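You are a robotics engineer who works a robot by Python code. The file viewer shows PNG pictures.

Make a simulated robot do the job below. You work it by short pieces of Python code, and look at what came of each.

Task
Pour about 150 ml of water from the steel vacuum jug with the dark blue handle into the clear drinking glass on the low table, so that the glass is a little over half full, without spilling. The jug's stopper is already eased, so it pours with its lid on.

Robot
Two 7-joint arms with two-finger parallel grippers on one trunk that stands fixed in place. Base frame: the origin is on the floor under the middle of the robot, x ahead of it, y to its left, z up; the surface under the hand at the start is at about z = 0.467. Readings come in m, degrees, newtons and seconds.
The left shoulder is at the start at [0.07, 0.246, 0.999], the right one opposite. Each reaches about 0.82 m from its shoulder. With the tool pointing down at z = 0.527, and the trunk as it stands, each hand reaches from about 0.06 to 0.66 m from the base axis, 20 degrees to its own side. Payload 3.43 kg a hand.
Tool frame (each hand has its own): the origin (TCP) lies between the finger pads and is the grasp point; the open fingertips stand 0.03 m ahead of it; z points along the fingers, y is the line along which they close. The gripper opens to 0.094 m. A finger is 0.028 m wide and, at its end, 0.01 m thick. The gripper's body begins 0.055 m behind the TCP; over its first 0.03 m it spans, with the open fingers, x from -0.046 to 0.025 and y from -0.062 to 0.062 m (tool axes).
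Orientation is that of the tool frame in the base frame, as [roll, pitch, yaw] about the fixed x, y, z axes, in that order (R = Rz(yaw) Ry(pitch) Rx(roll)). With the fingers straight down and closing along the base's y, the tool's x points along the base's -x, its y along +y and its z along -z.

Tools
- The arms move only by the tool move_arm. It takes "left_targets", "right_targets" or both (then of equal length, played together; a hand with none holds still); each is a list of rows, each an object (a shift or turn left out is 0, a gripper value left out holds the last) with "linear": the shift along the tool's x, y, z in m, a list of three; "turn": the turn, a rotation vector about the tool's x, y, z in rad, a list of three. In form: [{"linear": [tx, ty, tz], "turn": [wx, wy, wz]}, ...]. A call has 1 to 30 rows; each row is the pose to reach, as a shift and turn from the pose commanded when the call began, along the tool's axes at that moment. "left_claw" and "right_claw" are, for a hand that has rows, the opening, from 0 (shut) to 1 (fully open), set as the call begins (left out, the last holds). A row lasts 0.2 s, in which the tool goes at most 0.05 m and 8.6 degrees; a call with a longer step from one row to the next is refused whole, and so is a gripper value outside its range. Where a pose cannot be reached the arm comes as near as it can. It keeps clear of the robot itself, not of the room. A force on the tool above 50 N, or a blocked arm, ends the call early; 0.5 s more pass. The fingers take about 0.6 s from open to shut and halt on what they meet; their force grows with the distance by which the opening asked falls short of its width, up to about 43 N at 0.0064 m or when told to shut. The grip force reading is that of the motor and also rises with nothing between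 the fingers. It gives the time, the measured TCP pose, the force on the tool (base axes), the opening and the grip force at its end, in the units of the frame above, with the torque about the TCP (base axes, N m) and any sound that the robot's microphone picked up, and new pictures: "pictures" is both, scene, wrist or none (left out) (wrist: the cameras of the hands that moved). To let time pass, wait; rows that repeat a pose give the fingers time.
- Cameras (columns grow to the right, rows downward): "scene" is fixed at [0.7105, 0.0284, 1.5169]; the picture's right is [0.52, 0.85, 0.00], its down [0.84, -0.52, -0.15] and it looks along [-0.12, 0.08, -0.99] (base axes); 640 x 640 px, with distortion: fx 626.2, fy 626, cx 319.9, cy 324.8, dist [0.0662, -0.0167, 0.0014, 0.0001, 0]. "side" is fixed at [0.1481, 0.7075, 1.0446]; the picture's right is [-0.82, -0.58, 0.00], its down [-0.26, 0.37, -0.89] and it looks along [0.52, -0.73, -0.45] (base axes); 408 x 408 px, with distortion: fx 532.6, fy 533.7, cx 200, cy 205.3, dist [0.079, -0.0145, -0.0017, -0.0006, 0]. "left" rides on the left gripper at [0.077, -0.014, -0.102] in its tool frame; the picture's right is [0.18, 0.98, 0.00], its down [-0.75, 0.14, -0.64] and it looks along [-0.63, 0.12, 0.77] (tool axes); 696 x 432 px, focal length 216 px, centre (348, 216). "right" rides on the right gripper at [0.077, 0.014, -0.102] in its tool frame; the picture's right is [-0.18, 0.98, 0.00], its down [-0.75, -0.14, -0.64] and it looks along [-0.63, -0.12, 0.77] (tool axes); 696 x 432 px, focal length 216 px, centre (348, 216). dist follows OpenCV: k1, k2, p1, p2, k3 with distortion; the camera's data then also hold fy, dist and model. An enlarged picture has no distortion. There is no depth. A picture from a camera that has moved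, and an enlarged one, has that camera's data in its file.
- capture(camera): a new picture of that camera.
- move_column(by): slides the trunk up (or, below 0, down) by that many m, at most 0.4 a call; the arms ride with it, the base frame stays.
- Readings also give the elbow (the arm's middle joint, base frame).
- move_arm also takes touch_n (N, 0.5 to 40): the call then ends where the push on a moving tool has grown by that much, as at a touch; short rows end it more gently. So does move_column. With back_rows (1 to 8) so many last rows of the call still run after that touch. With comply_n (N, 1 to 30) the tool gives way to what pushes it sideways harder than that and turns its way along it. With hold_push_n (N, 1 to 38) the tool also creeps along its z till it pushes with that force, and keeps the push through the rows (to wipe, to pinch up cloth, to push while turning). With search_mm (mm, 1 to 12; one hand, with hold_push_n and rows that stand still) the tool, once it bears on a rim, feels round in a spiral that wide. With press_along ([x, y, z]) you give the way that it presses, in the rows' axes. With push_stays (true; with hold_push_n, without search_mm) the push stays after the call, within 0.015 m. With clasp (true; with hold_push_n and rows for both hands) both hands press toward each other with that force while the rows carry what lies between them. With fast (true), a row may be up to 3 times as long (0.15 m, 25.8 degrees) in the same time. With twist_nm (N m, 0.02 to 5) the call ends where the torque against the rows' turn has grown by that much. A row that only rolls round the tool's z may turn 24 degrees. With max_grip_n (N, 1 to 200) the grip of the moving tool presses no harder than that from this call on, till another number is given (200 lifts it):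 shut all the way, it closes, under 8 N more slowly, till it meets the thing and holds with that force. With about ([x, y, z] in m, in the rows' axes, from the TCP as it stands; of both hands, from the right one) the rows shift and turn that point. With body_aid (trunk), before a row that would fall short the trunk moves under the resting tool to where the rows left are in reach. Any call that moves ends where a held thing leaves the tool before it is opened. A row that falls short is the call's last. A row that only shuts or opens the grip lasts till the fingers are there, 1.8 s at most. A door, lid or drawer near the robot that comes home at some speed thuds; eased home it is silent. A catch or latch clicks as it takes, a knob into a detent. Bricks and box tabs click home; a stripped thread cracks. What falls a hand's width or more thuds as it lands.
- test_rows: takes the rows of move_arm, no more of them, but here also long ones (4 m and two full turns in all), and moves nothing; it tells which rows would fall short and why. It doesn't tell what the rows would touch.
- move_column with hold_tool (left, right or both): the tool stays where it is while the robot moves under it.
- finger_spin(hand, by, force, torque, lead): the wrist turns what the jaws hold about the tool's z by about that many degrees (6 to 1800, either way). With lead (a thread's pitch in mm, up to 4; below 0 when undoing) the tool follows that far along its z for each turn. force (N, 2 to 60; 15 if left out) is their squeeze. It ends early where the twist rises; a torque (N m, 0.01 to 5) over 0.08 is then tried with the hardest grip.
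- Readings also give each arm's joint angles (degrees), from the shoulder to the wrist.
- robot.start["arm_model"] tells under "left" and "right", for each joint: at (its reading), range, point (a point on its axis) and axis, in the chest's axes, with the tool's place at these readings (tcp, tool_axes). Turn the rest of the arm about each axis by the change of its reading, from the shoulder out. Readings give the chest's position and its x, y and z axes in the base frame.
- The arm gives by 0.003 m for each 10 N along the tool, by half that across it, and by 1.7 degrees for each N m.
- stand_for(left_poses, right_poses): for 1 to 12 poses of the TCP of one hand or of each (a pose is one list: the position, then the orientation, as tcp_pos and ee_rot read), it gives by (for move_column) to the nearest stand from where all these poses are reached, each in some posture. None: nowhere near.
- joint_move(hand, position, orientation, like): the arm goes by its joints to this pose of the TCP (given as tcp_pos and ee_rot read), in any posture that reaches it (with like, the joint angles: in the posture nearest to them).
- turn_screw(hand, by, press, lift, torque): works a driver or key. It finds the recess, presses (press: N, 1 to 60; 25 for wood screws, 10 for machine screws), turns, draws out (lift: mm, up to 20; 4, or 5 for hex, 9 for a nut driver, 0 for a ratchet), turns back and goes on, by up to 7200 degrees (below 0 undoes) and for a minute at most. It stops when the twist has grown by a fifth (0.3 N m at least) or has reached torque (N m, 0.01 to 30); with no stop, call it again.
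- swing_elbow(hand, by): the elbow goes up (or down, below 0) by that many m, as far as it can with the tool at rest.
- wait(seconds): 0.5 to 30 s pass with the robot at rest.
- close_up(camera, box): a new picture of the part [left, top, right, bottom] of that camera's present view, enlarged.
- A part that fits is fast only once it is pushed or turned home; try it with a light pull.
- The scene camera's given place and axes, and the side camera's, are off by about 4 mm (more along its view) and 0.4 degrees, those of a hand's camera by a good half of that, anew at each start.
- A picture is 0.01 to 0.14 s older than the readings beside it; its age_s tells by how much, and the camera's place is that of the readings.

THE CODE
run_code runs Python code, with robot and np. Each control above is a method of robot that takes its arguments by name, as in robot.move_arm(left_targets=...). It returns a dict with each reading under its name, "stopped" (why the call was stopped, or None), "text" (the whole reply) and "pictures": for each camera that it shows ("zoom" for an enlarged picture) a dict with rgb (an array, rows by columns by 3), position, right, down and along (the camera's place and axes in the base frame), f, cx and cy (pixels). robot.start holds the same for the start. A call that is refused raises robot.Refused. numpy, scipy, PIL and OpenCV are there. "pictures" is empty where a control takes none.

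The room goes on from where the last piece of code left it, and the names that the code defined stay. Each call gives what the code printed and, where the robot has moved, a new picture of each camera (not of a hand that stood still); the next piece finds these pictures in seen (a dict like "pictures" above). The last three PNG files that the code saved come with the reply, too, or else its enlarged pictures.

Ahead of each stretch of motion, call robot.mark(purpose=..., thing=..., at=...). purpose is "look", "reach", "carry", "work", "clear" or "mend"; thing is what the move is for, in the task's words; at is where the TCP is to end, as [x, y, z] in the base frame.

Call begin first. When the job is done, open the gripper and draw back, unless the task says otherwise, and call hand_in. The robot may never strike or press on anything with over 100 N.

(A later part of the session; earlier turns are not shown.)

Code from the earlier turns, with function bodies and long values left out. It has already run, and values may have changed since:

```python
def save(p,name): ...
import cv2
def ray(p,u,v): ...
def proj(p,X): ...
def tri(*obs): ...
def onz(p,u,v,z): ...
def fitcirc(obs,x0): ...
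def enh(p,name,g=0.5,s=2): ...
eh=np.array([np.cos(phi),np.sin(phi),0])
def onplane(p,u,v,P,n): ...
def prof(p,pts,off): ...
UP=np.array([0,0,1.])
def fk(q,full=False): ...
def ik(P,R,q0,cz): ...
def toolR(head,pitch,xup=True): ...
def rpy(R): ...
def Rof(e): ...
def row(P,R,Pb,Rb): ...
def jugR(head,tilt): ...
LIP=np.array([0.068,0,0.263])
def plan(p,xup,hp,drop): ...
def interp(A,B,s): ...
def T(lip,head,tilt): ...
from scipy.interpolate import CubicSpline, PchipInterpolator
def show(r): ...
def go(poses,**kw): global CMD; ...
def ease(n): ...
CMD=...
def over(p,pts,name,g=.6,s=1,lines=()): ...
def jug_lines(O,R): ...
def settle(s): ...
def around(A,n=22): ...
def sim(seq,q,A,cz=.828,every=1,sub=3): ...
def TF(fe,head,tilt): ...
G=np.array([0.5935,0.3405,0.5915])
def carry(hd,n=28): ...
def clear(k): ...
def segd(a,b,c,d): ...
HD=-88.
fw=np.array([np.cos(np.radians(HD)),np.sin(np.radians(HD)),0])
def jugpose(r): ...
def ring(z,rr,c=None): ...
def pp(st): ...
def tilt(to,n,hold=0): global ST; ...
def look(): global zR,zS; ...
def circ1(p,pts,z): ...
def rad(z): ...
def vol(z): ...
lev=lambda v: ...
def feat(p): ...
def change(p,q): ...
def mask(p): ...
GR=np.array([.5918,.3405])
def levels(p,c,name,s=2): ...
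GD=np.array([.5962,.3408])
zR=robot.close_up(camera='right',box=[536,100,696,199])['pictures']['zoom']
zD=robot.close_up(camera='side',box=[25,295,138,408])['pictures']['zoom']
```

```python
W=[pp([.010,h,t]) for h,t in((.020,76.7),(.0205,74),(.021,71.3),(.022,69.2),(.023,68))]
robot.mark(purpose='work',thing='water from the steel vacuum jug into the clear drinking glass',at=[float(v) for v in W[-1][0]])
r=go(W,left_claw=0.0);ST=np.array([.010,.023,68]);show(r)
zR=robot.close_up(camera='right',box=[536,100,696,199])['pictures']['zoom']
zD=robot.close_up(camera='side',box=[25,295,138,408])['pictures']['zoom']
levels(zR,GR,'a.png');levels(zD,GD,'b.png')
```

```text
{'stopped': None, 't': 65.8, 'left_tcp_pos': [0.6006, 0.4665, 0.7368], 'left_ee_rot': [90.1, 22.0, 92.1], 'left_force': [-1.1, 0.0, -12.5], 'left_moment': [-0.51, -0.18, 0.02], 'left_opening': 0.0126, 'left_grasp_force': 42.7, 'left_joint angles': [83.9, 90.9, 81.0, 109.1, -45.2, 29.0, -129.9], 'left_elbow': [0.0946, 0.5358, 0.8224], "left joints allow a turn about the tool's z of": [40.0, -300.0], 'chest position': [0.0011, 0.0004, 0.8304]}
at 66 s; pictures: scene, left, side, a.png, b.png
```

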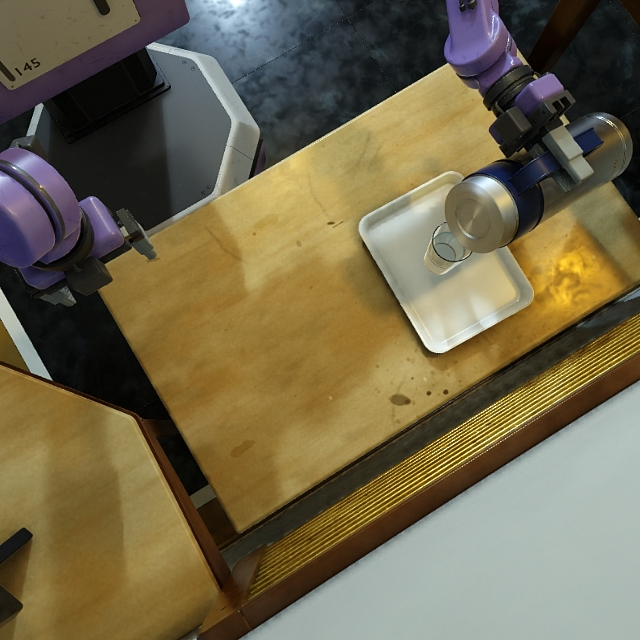

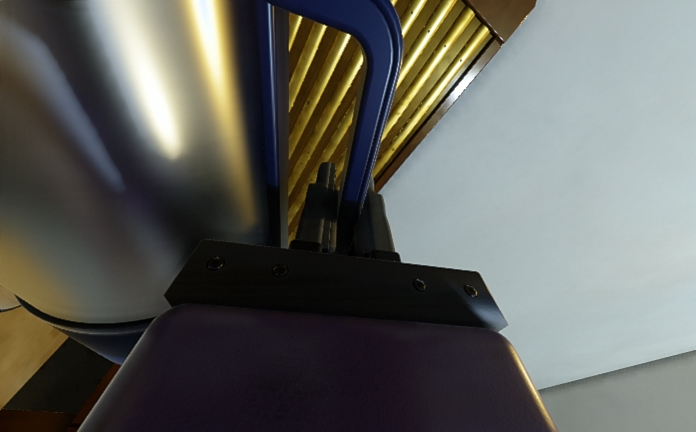

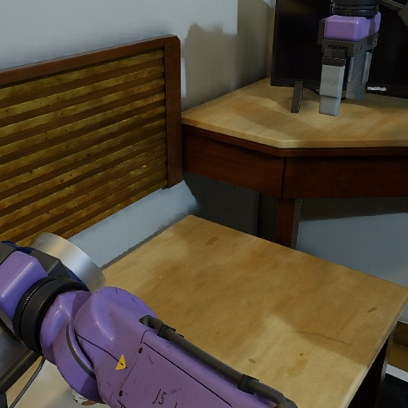

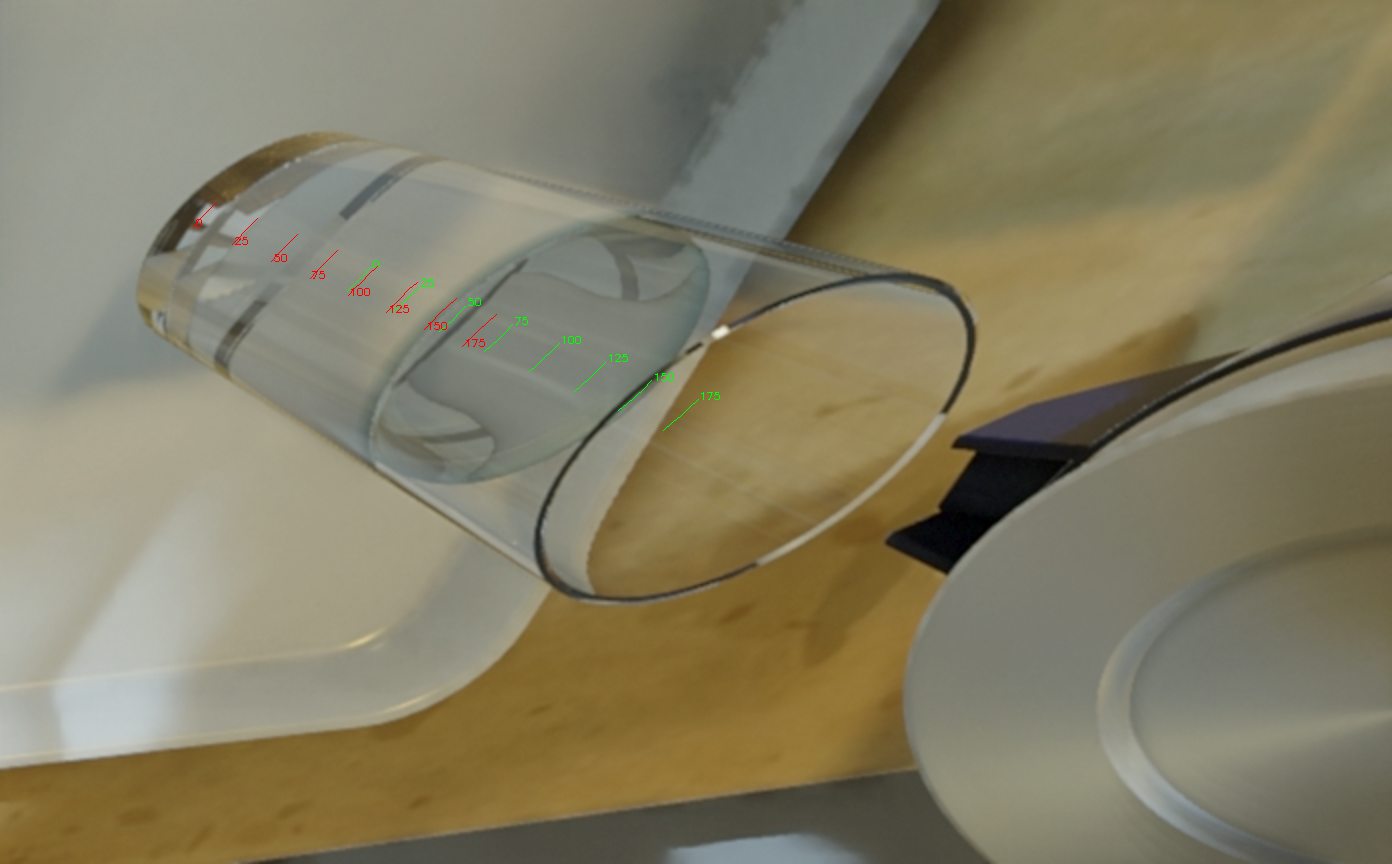

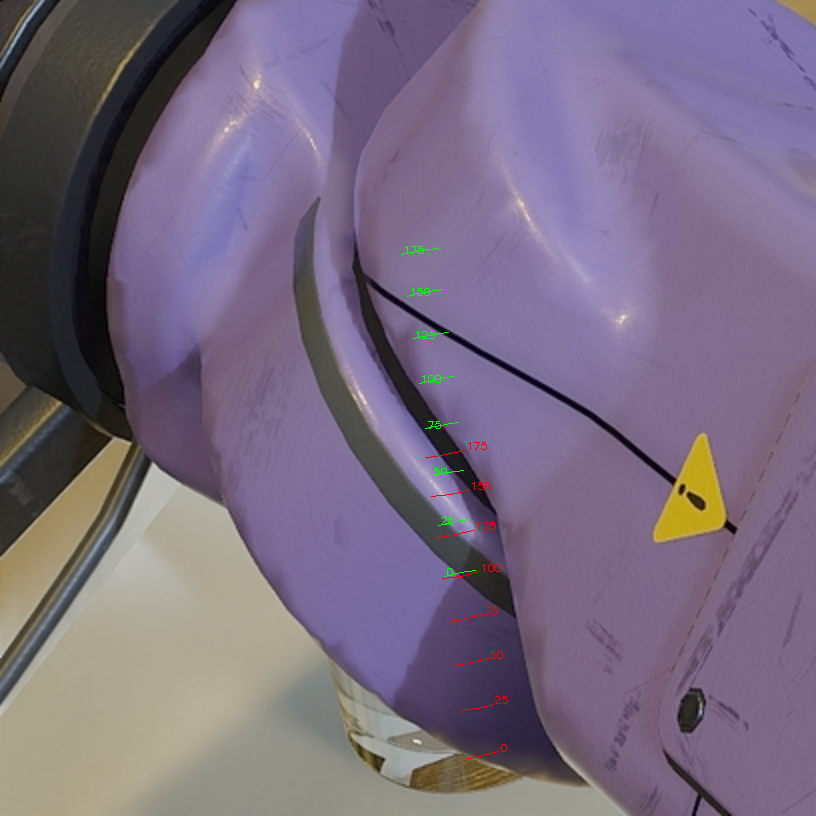

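```python
OE=np.array([.742,-.0565,.467]);HE=-75.6
lipE=OE+jugR(HE,0)@LIP
l0=G-fw*ST[0]+UP*ST[1]+np.array([-.001,0,0])
K=np.array([np.r_[l0,HD,68],np.r_[.606,.353,.675,HD,56],np.r_[.667,.338,.725,-87.5,45],np.r_[.72,.25,.757,-84,34],np.r_[.742,.07,.772,-78.5,18],np.r_[lipE+[-.004,.03,.03],HE,2],np.r_[lipE+[0,0,.006],HE,0]])
d=np.r_[0,np.cumsum(np.linalg.norm(np.diff(K[:,:3],axis=0),axis=1))];spc=CubicSpline(d/d[-1],K,bc_type='natural')
ks=[spc(s) for s in ease(27)];cl=np.array([clear(k) for k in ks]);print(cl.T)
W=[T(k[:3],k[3],k[4]) for k in ks]+[T(lipE+UP*h,HE,0) for h in(.003,.0005,-.0015)]
t=robot.test_rows(left_targets=[row(P,R,*CMD) for P,R in W])['text'];print(t)
if t.startswith('every') and cl[:,0].min()>.02:
    robot.mark(purpose='carry',thing='steel vacuum jug with the dark blue handle',at=[float(v) for v in W[-1][0]])
    r=go(W,left_claw=0.0);print(r['text']);print(CMD[0])
    za=robot.close_up(camera='scene',box=[215,345,405,535])['pictures']['zoom']
    zs=robot.close_up(camera='side',box=[90,85,270,265])['pictures']['zoom']
```

```text
[[0.027 0.033 0.041 0.053 0.065 0.076 0.086 0.093 0.093 0.083 0.065 0.045 0.031 0.028 0.04  0.066 0.102 0.144 0.186 0.226 0.259 0.286 0.305 0.319
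  0.328 0.334 0.335]
 [0.184 0.186 0.19  0.195 0.199 0.2   0.197 0.189 0.175 0.155 0.13  0.107 0.091 0.084 0.075 0.079 0.098 0.128 0.161 0.191 0.218 0.24  0.257 0.27
  0.279 0.284 0.286]
 [0.531 0.532 0.534 0.536 0.54  0.543 0.547 0.549 0.551 0.551 0.55  0.547 0.543 0.538 0.533 0.529 0.526 0.524 0.522 0.518 0.512 0.504 0.495 0.486
  0.479 0.474 0.473]]
every row is in reach
t: 72.4
left_tcp_pos: [0.7314, 0.034, 0.6701]
left_ee_rot: [82.5, 88.4, 96.8]
left_force: [-1.1, 5.7, 0.6]
left_moment: [0.24, 0.06, -0.06]
left_opening: 0.0126
left_grasp_force: 42.7
left_joint angles: [72.1, 6.0, 89.3, 62.1, -43.2, 85.9, -105.4]
left_elbow: [0.3462, 0.2438, 0.7395]
right_tcp_pos: [0.4389, -0.0968, 0.8345]
right_ee_rot: [-180.0, 0.0, -180.0]
right_force: [0.0, 0.3, -0.2]
right_moment: [0.03, 0.0, 0.0]
right_opening: 0.094
right_grasp_force: 0.1
right_joint angles: [139.2, 31.4, 65.4, 101.2, 97.0, 106.2, -153.9]
right_elbow: [0.2512, -0.3741, 1.0197]
left joints allow a turn about the tool's z of: [110.0, -290.0]
trunk travel left (down, up): [-0.409, 0.431]
chest position: [-0.0001, 0.0, 0.8278]
chest axes: [[1.0, 0.0004, 0.0001], [-0.0004, 1.0, -0.0005], [-0.0001, 0.0005, 1.0]]
[0.7322 0.0341 0.6665]
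at 72 s; pictures: scene, left, side, 185_zoom.png, 186_zoom.png
```

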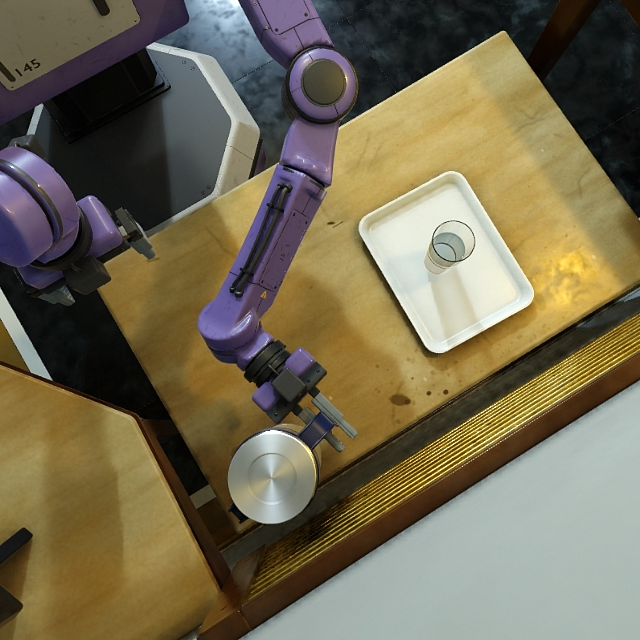

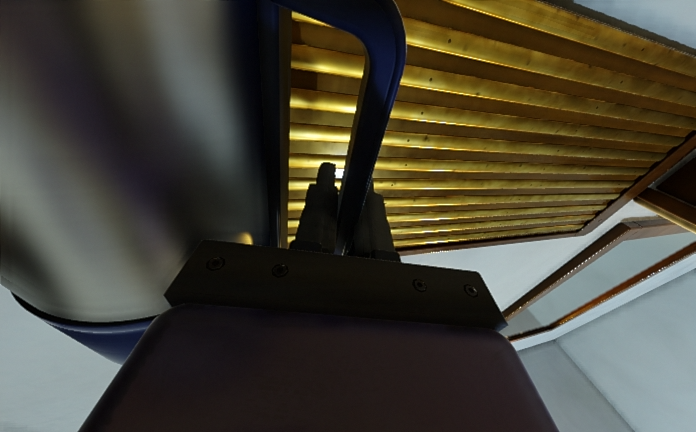

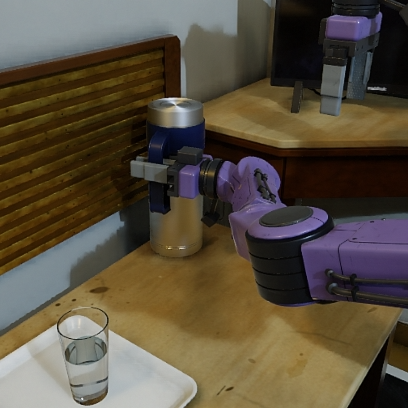

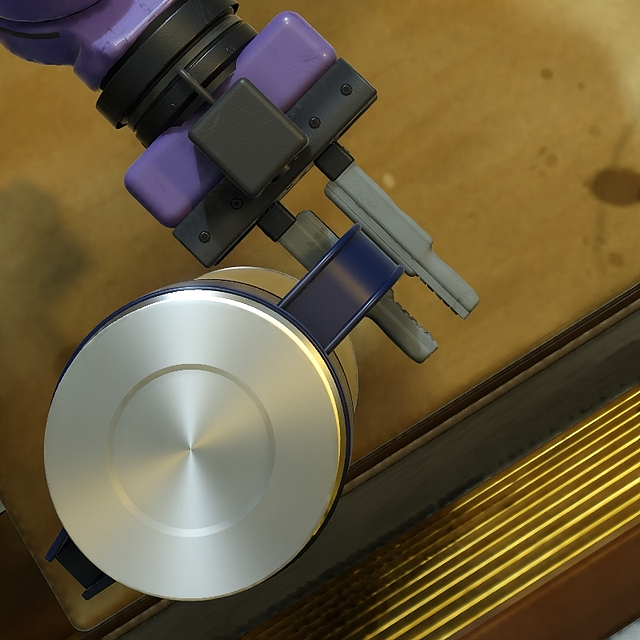

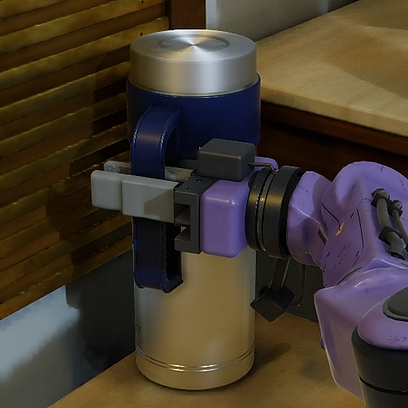

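```python
P=CMD[0]+eh*.0062+UP*.0005
robot.mark(purpose='carry',thing='steel vacuum jug with the dark blue handle',at=[float(v) for v in P])
r=go([((CMD[0]+P)/2,CMD[1]),(P,CMD[1])],left_claw=0.0);show(r);print(CMD[0])
za=robot.close_up(camera='scene',box=[215,345,405,535])['pictures']['zoom']
zs=robot.close_up(camera='side',box=[90,85,270,265])['pictures']['zoom']
```

```text
{'stopped': None, 't': 73.2, 'left_tcp_pos': [0.7302, 0.0377, 0.6681], 'left_ee_rot': [76.8, 89.4, 91.1], 'left_force': [-0.7, -0.7, -2.6], 'left_moment': [-0.26, -0.18, 0.0], 'left_opening': 0.0126, 'left_grasp_force': 42.9, 'left_joint angles': [72.0, 7.0, 89.2, 63.3, -43.5, 86.2, -104.5], 'left_elbow': [0.3462, 0.2518, 0.7372], "left joints allow a turn about the tool's z of": [110.0, -290.0], 'chest position': [-0.0005, -0.0011, 0.8281]}
[0.7306 0.0402 0.667 ]
at 73 s; pictures: scene, left, side, 189_zoom.png, 190_zoom.png
```

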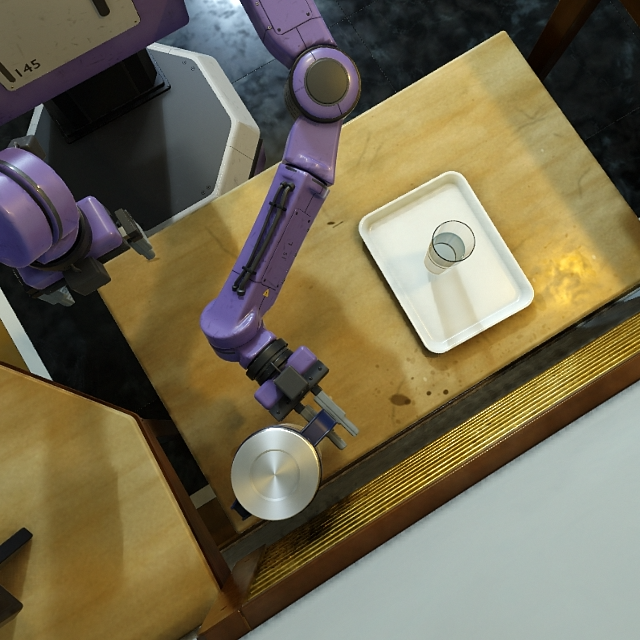

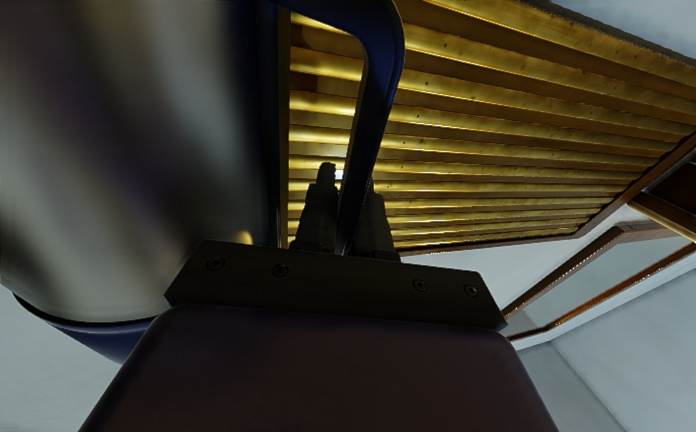

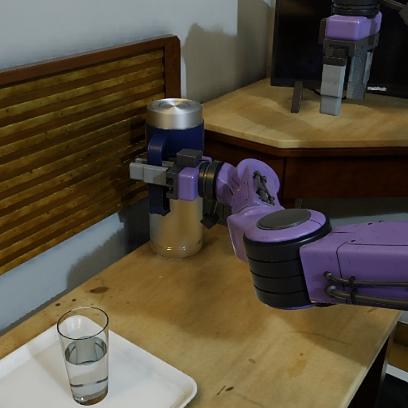

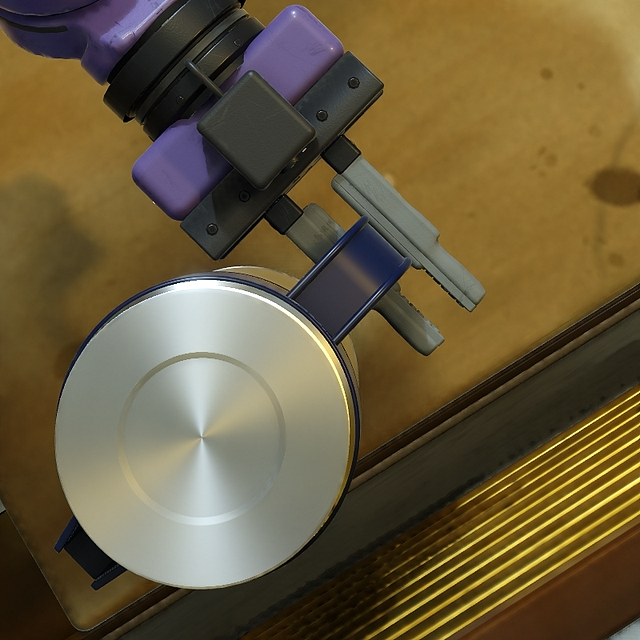

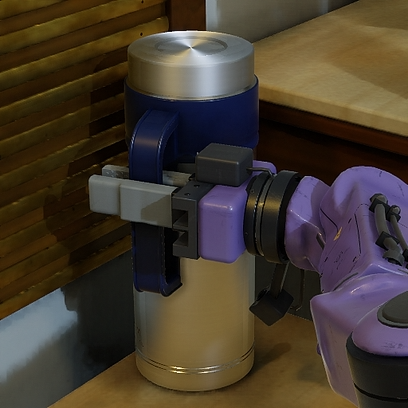

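```python
A,RA=CMD;E1=A+RA@[0,0,-.085];E2=A+RA@[-.012,.045,-.15]
robot.mark(purpose='clear',thing='steel vacuum jug with the dark blue handle',at=[float(v) for v in E2])
print(robot.test_rows(left_targets=[row(E1,RA,*CMD),row(E2,RA,*CMD)])['text'])
r=go([CMD],left_claw=0.25);show(r)
if r['left_opening']>.02 and np.linalg.norm(r['left_force'])<2.5:
    r=go([(A+(E1-A)*s,RA) for s in ease(7)],left_claw=0.25);show(r)
    if r['stopped'] is None and np.linalg.norm(r['left_force'])<2.5:
        r=go([(E1+(E2-E1)*s,RA) for s in ease(5)],left_claw=1.0);show(r)
za=robot.close_up(camera='scene',box=[210,400,350,540])['pictures']['zoom']
zt=robot.close_up(camera='scene',box=[340,140,580,380])['pictures']['zoom']
zD=robot.close_up(camera='side',box=[25,295,138,408])['pictures']['zoom']
save(za,'a.png');save(zt,'b.png');levels(zD,GD,'c.png')
```

```text
every row is in reach
{'stopped': None, 't': 75.0, 'left_tcp_pos': [0.7311, 0.0365, 0.667], 'left_ee_rot': [-17.3, 89.8, -2.8], 'left_force': [0.1, 0.6, 1.2], 'left_mean force': [-0.01, -0.1, -0.64], 'left_moment': [0.03, 0.01, 0.01], 'left_opening': 0.0238, 'left_grasp_force': 0.0, 'left_joint angles': [71.9, 6.7, 89.2, 62.6, -43.5, 85.9, -103.5], 'left_elbow': [0.3454, 0.2504, 0.7338], "left joints allow a turn about the tool's z of": [110.0, -290.0], 'chest position': [-0.0009, -0.0012, 0.8281]}
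{'stopped': None, 't': 76.8, 'left_tcp_pos': [0.6478, 0.0179, 0.665], 'left_ee_rot': [-50.1, 89.9, -35.8], 'left_force': [-0.1, 0.4, 0.2], 'left_moment': [0.03, -0.04, 0.07], 'left_opening': 0.0238, 'left_grasp_force': 0.1, 'left_joint angles': [72.5, 11.9, 84.2, 83.2, -50.6, 106.8, -112.7], 'left_elbow': [0.3449, 0.2767, 0.7398], "left joints allow a turn about the tool's z of": [110.0, -300.0], 'chest position': [-0.0009, -0.0011, 0.8279]}
{'stopped': None, 't': 78.3, 'left_tcp_pos': [0.574, 0.0442, 0.678], 'left_ee_rot': [-35.9, 89.9, -21.7], 'left_force': [0.1, -0.6, 0.4], 'left_moment': [0.0, -0.01, 0.02], 'left_opening': 0.094, 'left_grasp_force': 0.0, 'left_joint angles': [74.9, 20.8, 80.2, 104.0, -59.2, 124.4, -122.3], 'left_elbow': [0.3396, 0.3197, 0.7499], "left joints allow a turn about the tool's z of": [110.0, -310.0], 'chest position': [-0.0009, -0.0011, 0.8282]}
at 78 s; pictures: scene, left, side, a.png, b.png, c.png
```

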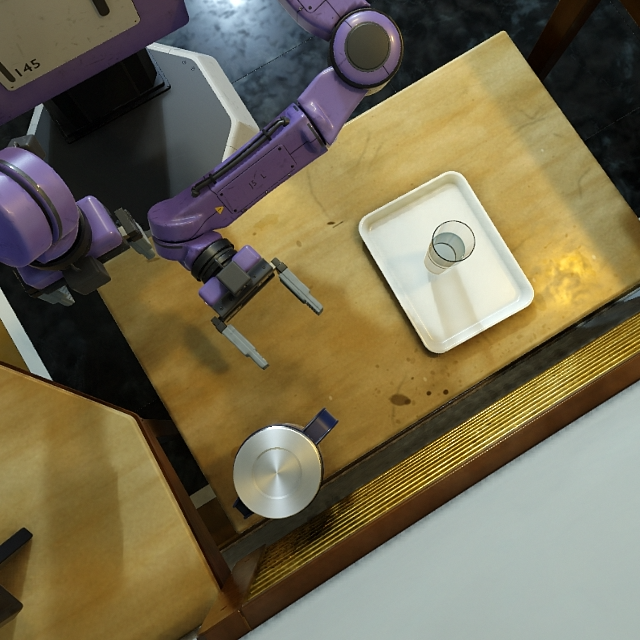

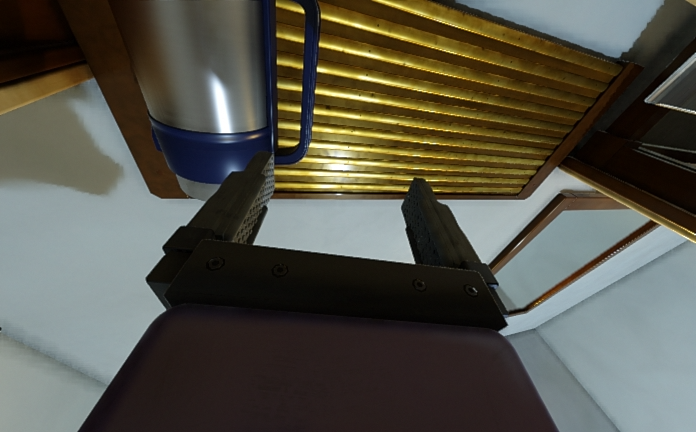

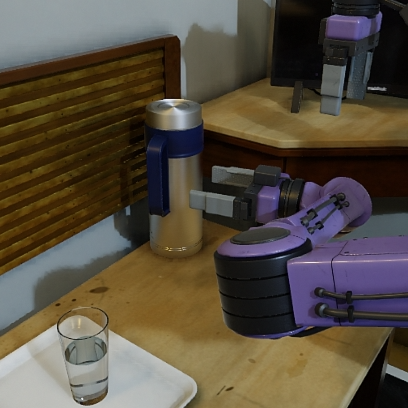

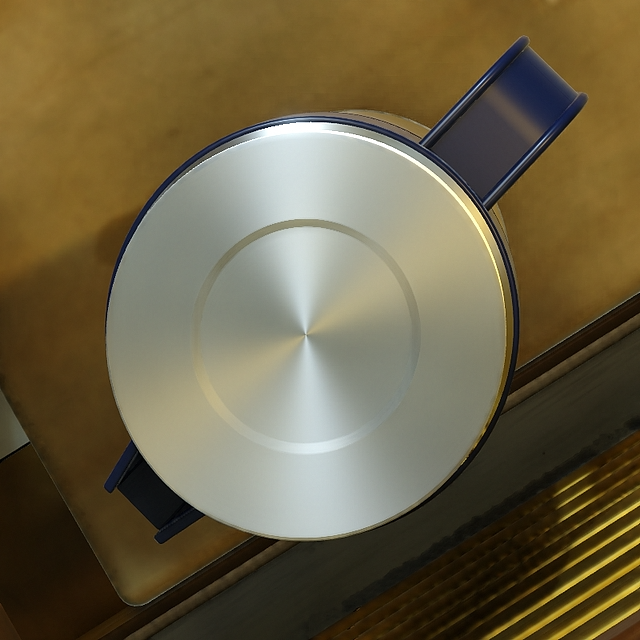

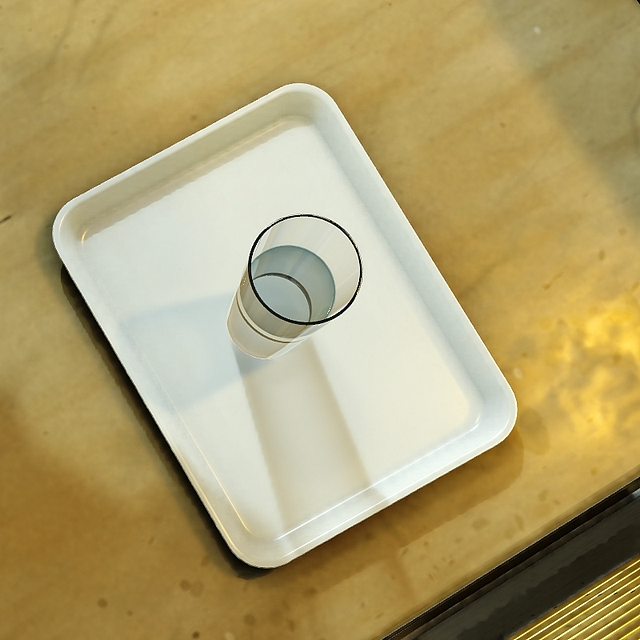

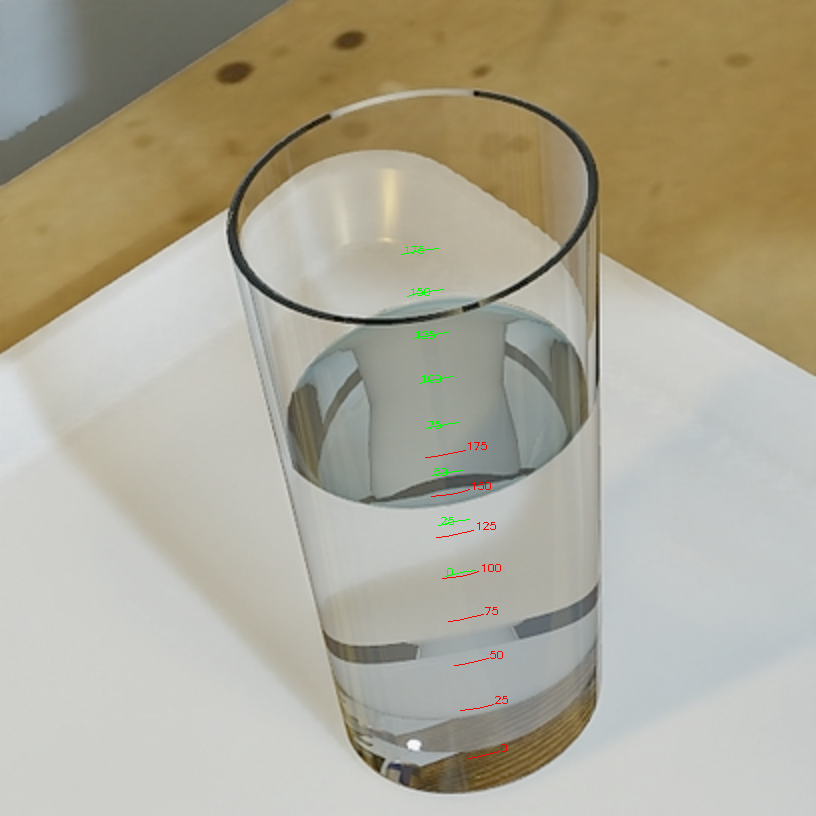

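Request:
hand_in()

```text
Handed in.
```

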